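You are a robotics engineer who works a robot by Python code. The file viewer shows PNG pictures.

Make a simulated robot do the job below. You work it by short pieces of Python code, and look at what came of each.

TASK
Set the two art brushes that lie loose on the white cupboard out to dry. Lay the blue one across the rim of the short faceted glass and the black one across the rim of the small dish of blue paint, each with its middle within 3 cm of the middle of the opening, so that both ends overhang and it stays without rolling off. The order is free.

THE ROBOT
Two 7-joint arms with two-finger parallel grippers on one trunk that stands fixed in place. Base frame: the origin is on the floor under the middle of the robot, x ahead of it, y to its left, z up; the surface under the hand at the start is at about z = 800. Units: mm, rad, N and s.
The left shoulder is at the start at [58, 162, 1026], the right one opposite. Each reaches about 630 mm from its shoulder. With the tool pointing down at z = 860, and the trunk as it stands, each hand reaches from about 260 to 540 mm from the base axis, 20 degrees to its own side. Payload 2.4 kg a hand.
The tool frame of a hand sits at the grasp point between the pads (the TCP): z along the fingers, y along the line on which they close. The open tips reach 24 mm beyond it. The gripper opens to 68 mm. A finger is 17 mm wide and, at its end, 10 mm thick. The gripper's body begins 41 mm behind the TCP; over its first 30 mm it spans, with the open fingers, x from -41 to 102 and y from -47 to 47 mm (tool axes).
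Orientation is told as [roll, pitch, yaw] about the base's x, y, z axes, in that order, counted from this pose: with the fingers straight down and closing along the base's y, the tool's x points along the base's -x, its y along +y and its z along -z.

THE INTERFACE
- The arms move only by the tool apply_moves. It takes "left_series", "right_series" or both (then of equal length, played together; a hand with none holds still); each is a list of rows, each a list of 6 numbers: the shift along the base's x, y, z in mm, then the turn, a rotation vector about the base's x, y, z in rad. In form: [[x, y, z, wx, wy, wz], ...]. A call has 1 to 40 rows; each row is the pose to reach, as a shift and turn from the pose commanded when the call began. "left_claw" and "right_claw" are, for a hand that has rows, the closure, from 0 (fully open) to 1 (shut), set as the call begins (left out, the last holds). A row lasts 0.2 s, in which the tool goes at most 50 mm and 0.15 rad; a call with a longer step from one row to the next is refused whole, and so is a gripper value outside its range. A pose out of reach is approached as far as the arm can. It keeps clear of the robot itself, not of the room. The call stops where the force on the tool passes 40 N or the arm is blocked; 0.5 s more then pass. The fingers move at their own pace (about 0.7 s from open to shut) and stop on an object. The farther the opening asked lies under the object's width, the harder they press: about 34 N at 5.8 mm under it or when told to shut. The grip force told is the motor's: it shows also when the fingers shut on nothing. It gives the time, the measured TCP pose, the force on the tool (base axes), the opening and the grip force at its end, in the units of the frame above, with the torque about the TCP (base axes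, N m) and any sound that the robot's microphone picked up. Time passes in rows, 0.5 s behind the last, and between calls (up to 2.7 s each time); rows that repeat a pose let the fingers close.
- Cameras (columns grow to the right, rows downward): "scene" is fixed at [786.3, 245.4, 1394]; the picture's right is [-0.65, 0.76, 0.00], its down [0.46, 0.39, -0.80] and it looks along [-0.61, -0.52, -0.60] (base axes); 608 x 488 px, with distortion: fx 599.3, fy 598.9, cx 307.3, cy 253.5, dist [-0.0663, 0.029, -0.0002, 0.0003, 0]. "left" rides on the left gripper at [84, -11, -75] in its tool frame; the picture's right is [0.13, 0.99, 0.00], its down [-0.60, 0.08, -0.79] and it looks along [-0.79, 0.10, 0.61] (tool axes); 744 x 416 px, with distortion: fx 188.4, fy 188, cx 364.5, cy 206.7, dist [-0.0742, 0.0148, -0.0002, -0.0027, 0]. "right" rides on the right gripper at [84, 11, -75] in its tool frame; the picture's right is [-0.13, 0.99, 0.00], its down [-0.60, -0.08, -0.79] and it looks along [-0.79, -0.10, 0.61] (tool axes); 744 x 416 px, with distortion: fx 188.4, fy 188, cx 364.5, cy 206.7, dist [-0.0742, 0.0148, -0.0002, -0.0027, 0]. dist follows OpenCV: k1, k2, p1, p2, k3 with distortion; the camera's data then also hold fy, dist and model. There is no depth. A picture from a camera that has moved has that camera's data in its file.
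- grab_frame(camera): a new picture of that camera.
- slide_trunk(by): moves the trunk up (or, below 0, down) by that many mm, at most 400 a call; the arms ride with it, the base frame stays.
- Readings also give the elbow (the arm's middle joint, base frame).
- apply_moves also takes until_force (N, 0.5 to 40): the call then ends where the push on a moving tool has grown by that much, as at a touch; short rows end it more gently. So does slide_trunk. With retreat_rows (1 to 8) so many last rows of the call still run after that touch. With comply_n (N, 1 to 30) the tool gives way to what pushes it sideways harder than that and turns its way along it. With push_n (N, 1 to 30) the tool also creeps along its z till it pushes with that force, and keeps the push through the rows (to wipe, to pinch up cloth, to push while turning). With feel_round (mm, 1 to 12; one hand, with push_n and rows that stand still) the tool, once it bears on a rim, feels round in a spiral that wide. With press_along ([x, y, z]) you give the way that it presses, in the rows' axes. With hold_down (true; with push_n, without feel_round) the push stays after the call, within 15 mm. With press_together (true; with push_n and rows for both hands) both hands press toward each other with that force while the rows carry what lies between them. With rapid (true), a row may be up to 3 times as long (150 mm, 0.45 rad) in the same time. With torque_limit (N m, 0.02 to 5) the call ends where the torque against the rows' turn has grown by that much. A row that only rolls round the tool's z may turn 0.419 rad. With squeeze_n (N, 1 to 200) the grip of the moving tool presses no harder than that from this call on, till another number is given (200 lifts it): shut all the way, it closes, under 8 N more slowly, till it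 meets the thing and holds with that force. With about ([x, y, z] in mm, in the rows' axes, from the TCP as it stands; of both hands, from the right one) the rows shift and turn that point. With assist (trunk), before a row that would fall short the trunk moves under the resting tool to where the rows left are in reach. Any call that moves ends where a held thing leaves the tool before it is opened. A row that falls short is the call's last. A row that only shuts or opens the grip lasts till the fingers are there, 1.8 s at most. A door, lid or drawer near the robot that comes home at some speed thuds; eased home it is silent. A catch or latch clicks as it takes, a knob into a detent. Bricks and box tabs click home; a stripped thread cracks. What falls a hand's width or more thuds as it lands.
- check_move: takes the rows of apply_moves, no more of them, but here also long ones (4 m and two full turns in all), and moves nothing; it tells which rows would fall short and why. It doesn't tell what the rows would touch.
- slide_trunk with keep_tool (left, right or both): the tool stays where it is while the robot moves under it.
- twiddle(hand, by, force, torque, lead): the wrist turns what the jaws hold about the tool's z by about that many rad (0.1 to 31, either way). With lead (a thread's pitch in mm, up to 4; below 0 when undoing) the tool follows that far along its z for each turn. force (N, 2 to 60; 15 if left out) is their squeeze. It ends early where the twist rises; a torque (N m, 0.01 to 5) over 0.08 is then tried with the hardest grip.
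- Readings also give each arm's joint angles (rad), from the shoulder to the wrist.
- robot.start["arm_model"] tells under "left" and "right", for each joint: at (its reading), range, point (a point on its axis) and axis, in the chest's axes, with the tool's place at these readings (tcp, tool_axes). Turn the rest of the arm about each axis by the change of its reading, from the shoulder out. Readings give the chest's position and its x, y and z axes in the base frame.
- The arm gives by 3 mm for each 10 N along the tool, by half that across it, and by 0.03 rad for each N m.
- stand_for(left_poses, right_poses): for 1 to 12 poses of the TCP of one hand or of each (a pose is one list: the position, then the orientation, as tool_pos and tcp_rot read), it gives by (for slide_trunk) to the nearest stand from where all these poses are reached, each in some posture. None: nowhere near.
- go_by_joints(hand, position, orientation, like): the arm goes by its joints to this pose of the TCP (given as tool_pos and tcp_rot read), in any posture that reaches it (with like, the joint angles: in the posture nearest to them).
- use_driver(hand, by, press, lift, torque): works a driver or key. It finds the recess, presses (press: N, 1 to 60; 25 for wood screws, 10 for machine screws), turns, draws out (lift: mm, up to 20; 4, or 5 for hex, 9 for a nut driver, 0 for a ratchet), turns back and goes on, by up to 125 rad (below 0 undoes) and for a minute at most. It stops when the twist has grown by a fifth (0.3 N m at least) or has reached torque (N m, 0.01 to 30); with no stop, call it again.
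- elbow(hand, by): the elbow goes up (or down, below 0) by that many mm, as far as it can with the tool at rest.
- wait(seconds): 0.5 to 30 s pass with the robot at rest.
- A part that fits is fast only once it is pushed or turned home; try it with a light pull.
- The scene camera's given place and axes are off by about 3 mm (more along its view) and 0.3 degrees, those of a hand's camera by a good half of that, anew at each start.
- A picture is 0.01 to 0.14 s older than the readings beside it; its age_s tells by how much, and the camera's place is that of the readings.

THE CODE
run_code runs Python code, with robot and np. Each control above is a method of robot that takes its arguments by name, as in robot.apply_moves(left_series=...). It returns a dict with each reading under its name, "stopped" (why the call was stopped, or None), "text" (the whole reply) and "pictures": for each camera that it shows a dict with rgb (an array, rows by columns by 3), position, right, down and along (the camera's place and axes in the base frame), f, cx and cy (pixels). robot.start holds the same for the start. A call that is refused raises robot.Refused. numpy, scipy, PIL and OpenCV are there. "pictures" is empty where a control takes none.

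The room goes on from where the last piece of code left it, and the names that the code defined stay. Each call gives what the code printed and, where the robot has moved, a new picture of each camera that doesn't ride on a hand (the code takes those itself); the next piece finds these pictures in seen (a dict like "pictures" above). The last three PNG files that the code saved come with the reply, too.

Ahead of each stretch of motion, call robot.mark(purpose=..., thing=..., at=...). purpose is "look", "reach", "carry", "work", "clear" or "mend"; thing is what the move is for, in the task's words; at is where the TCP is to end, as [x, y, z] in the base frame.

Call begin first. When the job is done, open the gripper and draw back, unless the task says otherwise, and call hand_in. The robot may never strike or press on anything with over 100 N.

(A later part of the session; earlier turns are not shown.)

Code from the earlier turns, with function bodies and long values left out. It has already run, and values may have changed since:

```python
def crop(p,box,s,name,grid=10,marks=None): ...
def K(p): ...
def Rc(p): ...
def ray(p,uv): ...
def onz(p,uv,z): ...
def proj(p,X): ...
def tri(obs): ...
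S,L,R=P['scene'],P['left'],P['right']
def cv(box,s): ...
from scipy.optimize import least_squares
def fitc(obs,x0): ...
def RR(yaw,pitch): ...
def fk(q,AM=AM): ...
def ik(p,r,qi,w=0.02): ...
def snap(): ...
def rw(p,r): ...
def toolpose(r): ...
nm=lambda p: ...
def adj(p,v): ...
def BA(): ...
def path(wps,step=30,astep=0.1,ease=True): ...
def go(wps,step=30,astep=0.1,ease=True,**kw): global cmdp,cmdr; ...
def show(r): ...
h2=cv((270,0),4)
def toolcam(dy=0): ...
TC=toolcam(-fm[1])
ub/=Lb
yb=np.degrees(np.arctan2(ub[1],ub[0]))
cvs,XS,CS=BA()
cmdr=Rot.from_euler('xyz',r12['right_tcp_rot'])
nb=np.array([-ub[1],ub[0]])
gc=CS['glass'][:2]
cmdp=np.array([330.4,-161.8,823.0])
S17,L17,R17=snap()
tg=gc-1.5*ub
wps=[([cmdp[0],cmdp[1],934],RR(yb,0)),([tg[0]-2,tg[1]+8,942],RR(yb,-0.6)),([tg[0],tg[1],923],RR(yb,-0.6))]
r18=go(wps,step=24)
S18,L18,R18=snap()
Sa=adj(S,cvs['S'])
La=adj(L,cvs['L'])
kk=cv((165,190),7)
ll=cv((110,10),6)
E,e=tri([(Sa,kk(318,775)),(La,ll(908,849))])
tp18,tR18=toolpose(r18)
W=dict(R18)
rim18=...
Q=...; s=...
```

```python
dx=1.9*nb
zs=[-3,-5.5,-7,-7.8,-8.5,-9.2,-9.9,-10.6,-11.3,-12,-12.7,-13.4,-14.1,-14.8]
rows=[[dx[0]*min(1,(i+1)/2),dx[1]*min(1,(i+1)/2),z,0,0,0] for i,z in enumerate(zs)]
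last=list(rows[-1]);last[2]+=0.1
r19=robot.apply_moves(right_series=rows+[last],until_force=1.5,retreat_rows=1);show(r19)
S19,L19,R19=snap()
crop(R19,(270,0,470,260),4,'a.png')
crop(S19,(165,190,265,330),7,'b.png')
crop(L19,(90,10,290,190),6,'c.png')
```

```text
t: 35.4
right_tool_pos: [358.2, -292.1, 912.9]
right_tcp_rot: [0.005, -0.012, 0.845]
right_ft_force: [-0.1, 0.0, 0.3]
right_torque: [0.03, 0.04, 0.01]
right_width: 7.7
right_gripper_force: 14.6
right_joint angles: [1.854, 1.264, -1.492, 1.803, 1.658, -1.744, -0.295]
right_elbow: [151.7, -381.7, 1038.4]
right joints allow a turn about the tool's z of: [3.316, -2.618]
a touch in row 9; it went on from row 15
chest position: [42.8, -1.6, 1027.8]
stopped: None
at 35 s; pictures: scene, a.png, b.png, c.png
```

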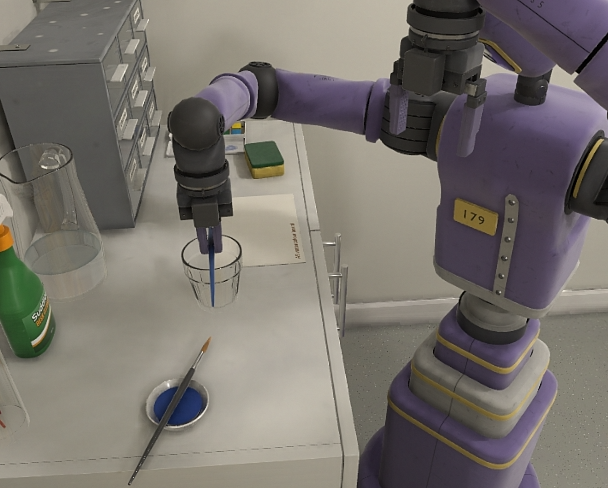

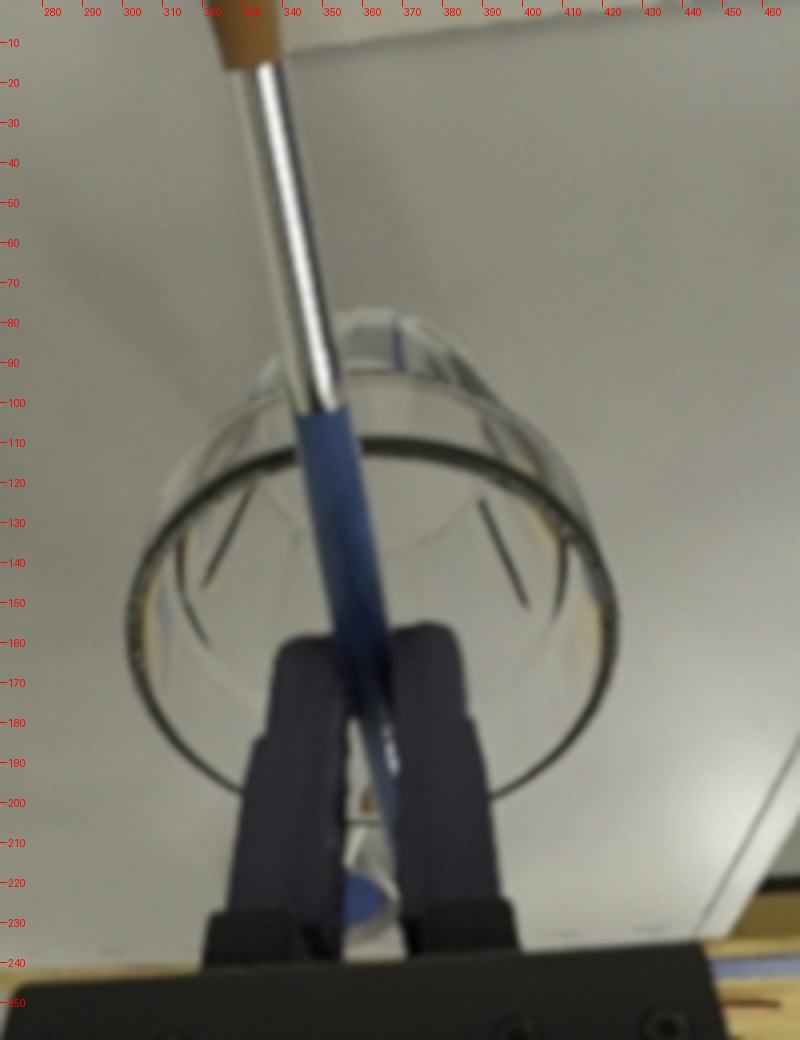

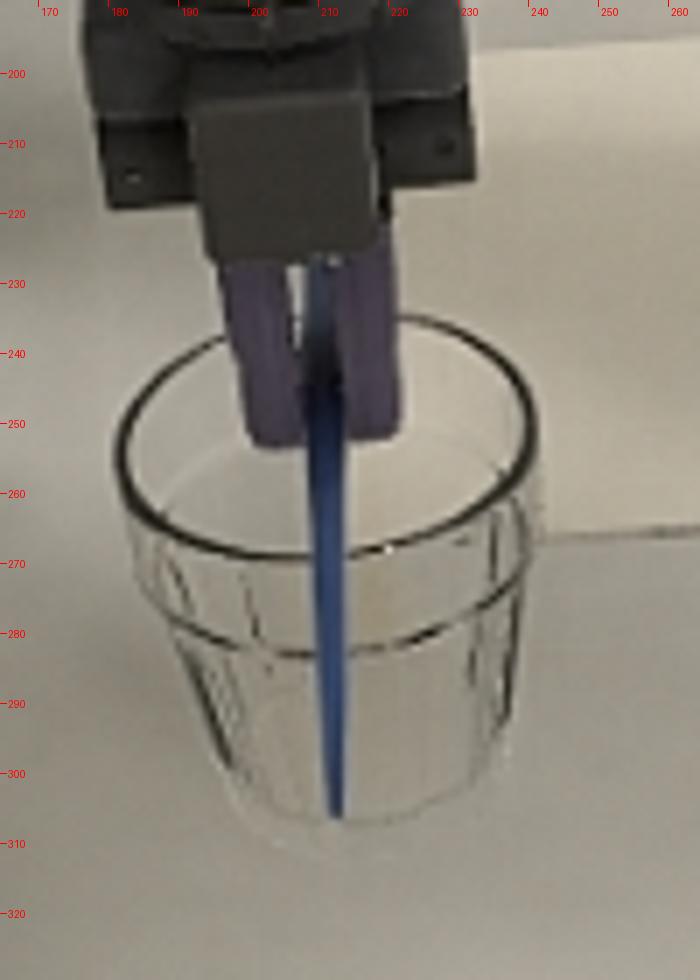

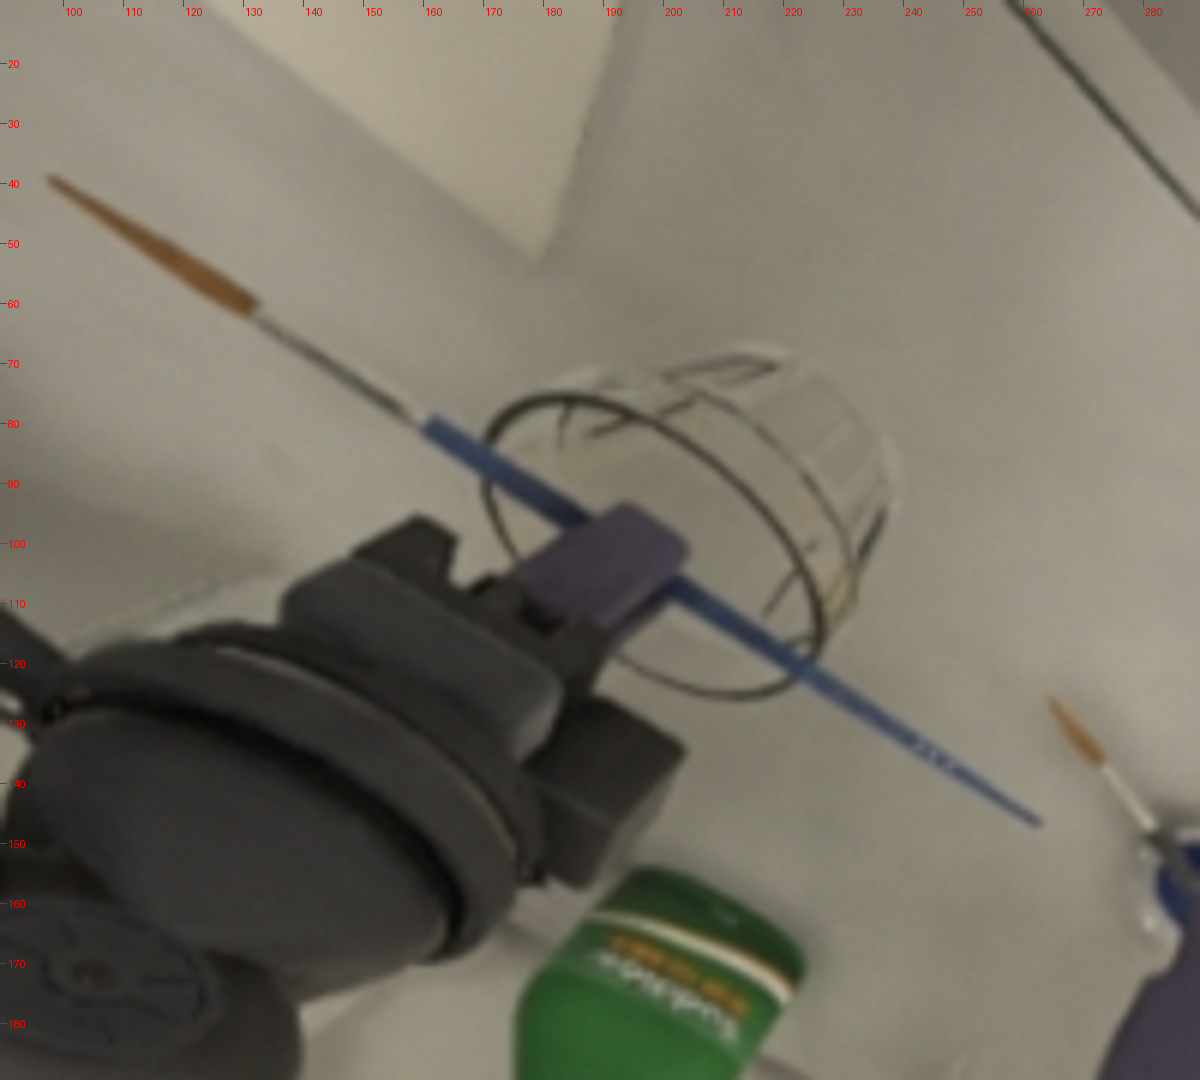

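```python
cmdp=np.array(r19['right_tool_pos'])
robot.mark(purpose='clear',thing='blue brush',at=cmdp.tolist())
r20=robot.apply_moves(right_series=[[0]*6],right_claw=0.68);show(r20)
S20,L20,R20=snap()
crop(R20,(270,0,470,260),4,'a.png')
crop(S20,(165,190,265,330),7,'b.png')
up=cmdp+np.array([-15,-12,85])
print(robot.check_move(right_series=path([(cmdp+[0,0,45],cmdr),(up,RR(yb,-6))],22).tolist())['text'])
```

```text
t: 35.9
right_tool_pos: [358.6, -292.1, 913.0]
right_tcp_rot: [-0.004, -0.012, 0.843]
right_ft_force: [-0.2, -0.7, 0.3]
right_mean force: [0.21, 0.03, -0.02]
right_torque: [0.01, -0.03, 0.03]
right_width: 21.7
right_gripper_force: 0.1
right_joint angles: [1.855, 1.264, -1.492, 1.806, 1.653, -1.742, -0.293]
right_elbow: [151.7, -381.7, 1038.4]
right joints allow a turn about the tool's z of: [3.316, -2.618]
chest position: [42.8, -1.6, 1027.8]
stopped: None
every row is in reach
at 36 s; pictures: scene, a.png, b.png
```

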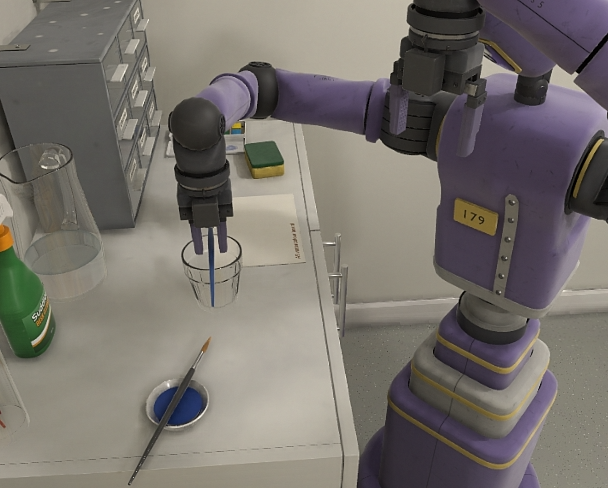

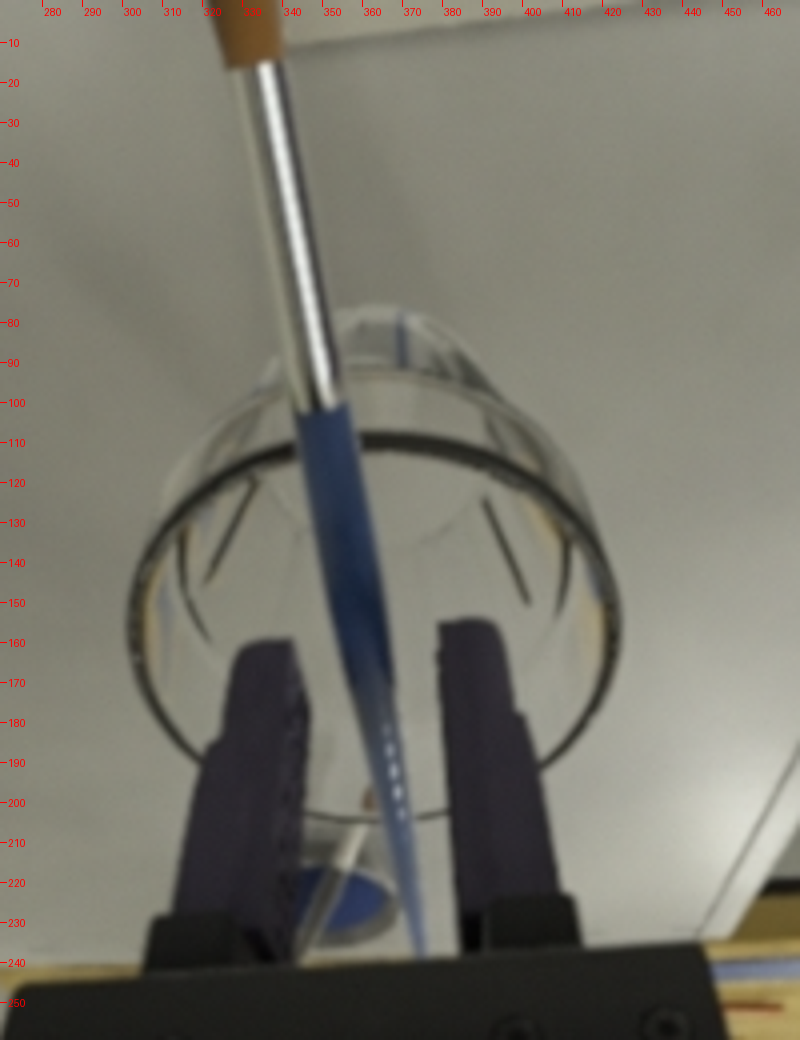

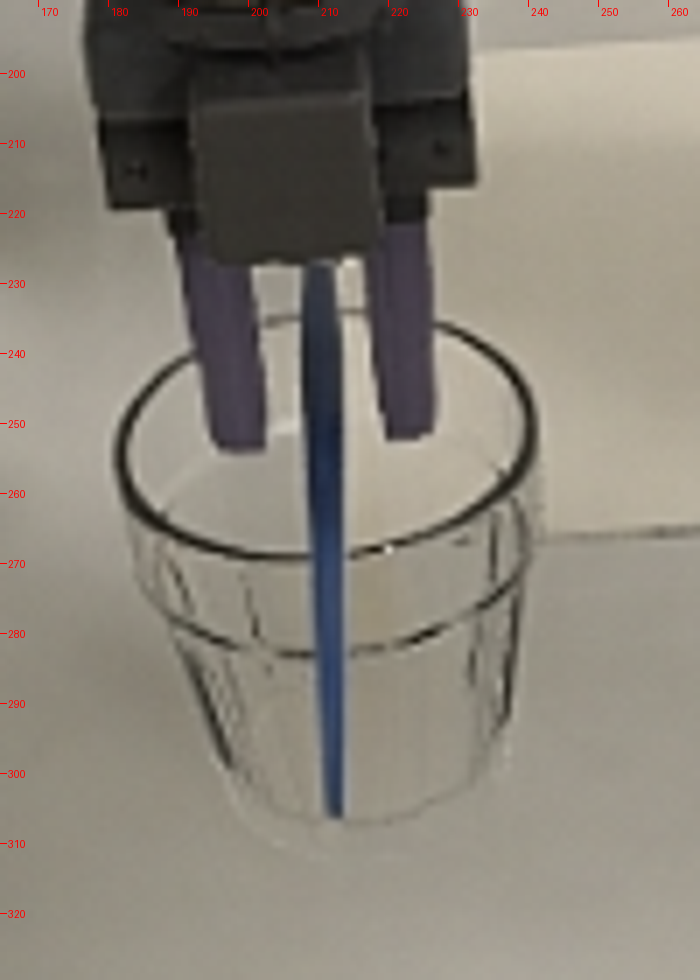

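```python
up=np.array([315,-285,1005.])
robot.mark(purpose='clear',thing='blue brush',at=up.tolist())
r21=go([(cmdp+[0,0,30],cmdr)],step=16)
wps=[(cmdp+[0,0,35],cmdr),(up,RR(yb-8,-8))]
ck=robot.check_move(right_series=path(wps,26).tolist())['text'];print(ck)
if r21['stopped'] is None and 'every row' in ck:
    r22=go(wps,step=26,right_claw=0.0)
S22,L22,R22=snap()
crop(S22,(100,180,280,488),4,'a.png')
crop(L22,(90,10,340,200),5,'b.png')
crop(R22,(270,0,470,260),4,'c.png')
```

```text
t: 36.9
right_tool_pos: [358.3, -292.9, 943.1]
right_tcp_rot: [-0.006, -0.012, 0.843]
right_ft_force: [-0.6, 0.4, 0.8]
right_torque: [-0.03, 0.0, 0.0]
right_width: 21.7
right_gripper_force: 0.1
right_joint angles: [1.916, 1.239, -1.443, 1.77, 1.691, -1.843, -0.293]
right_elbow: [158.8, -379.6, 1046.7]
right joints allow a turn about the tool's z of: [3.316, -2.618]
chest position: [42.8, -1.6, 1027.8]
stopped: None
every row is in reach
t: 38.3
right_tool_pos: [315.5, -286.6, 1005.8]
right_tcp_rot: [0.0, -0.145, 0.704]
right_ft_force: [-0.2, -0.3, -0.7]
right_torque: [0.01, -0.01, 0.03]
right_width: 68.0
right_gripper_force: 0.1
right_joint angles: [2.051, 1.356, -1.297, 1.909, 1.868, -1.953, -0.059]
right_elbow: [127.6, -390.7, 1054.5]
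right joints allow a turn about the tool's z of: [2.967, -2.967]
chest position: [42.6, -1.6, 1027.8]
stopped: None
at 38 s; pictures: scene, a.png, b.png, c.png
```

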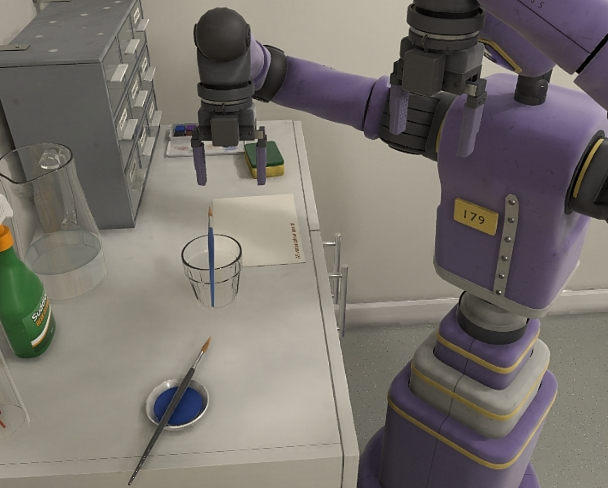

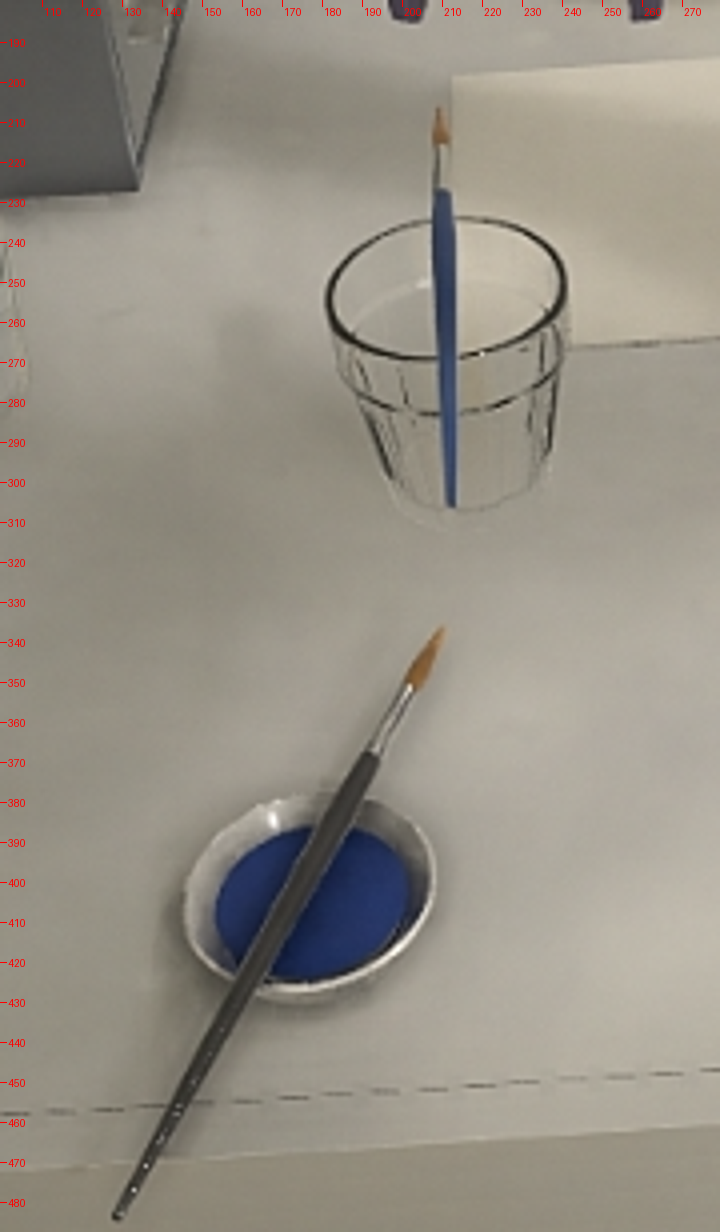

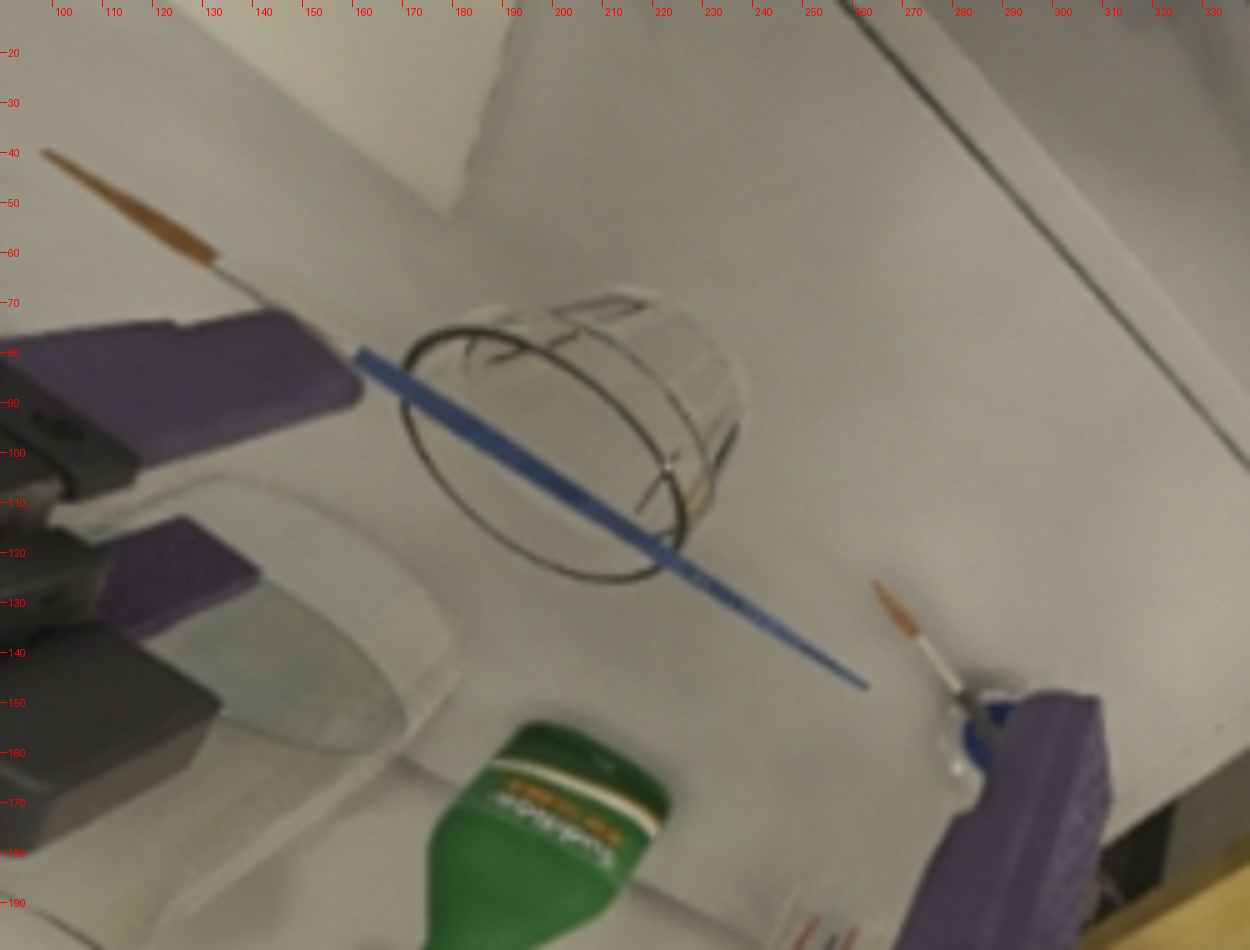

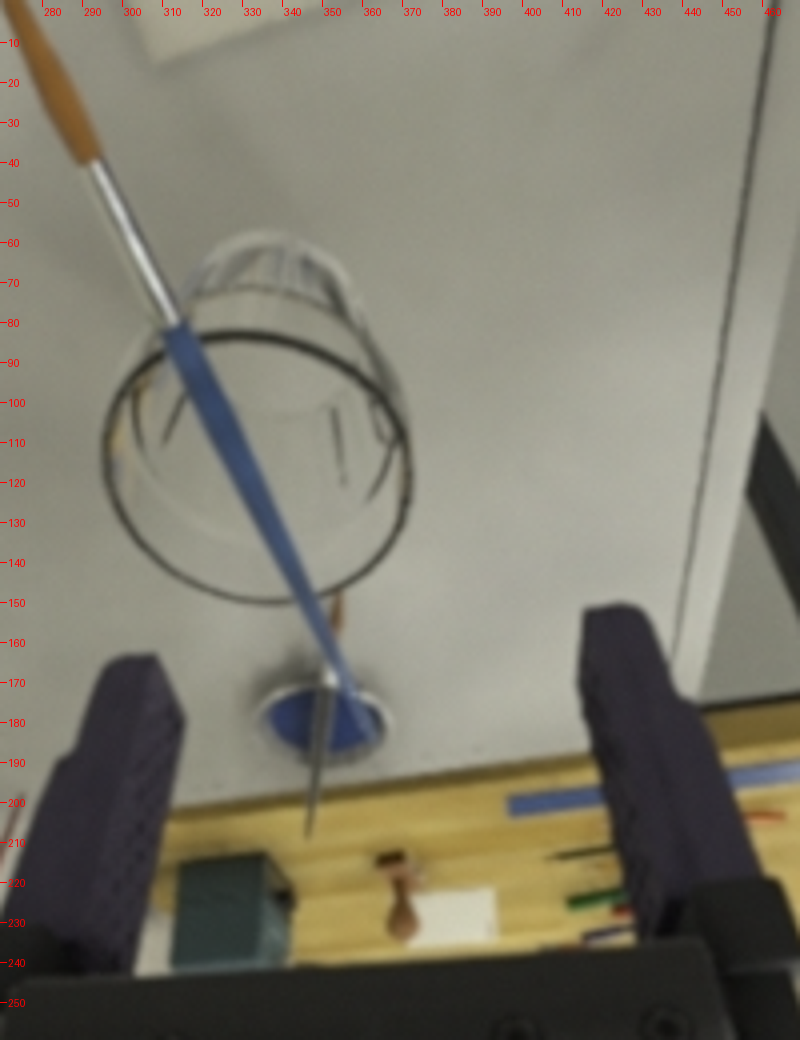

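```python
s_=cv((100,180),4);l_=cv((90,10),5)
b1=tri([(Sa,s_(438,106)),(La,l_(40,150))])[0];b2=tri([(Sa,s_(452,507)),(La,l_(870,688))])[0]
k1=tri([(Sa,s_(443,627)),(La,l_(873,579))])[0];k2=tri([(Sa,s_(116,1220)),(R22,h2(307,838))])[0]
for nme,p,q,c_ in(('blue',b1,b2,CS['glass']),('black',k1,k2,CS['dish'])):
    print(nme,p.round(),q.round(),'len',round(np.linalg.norm(p-q)),'middle off by',round(np.linalg.norm(((p+q)/2)[:2]-c_[:2]),1))
```

```text
blue [ 289. -377.  894.] [ 439. -205.  891.] len 228 middle off by 3.8
black [ 434. -226.  821.] [ 641. -130.  819.] len 228 middle off by 5.9
at 38 s; pictures: none, as the robot has not moved
```

Request:
hand_in()

```text
Handed in.
```

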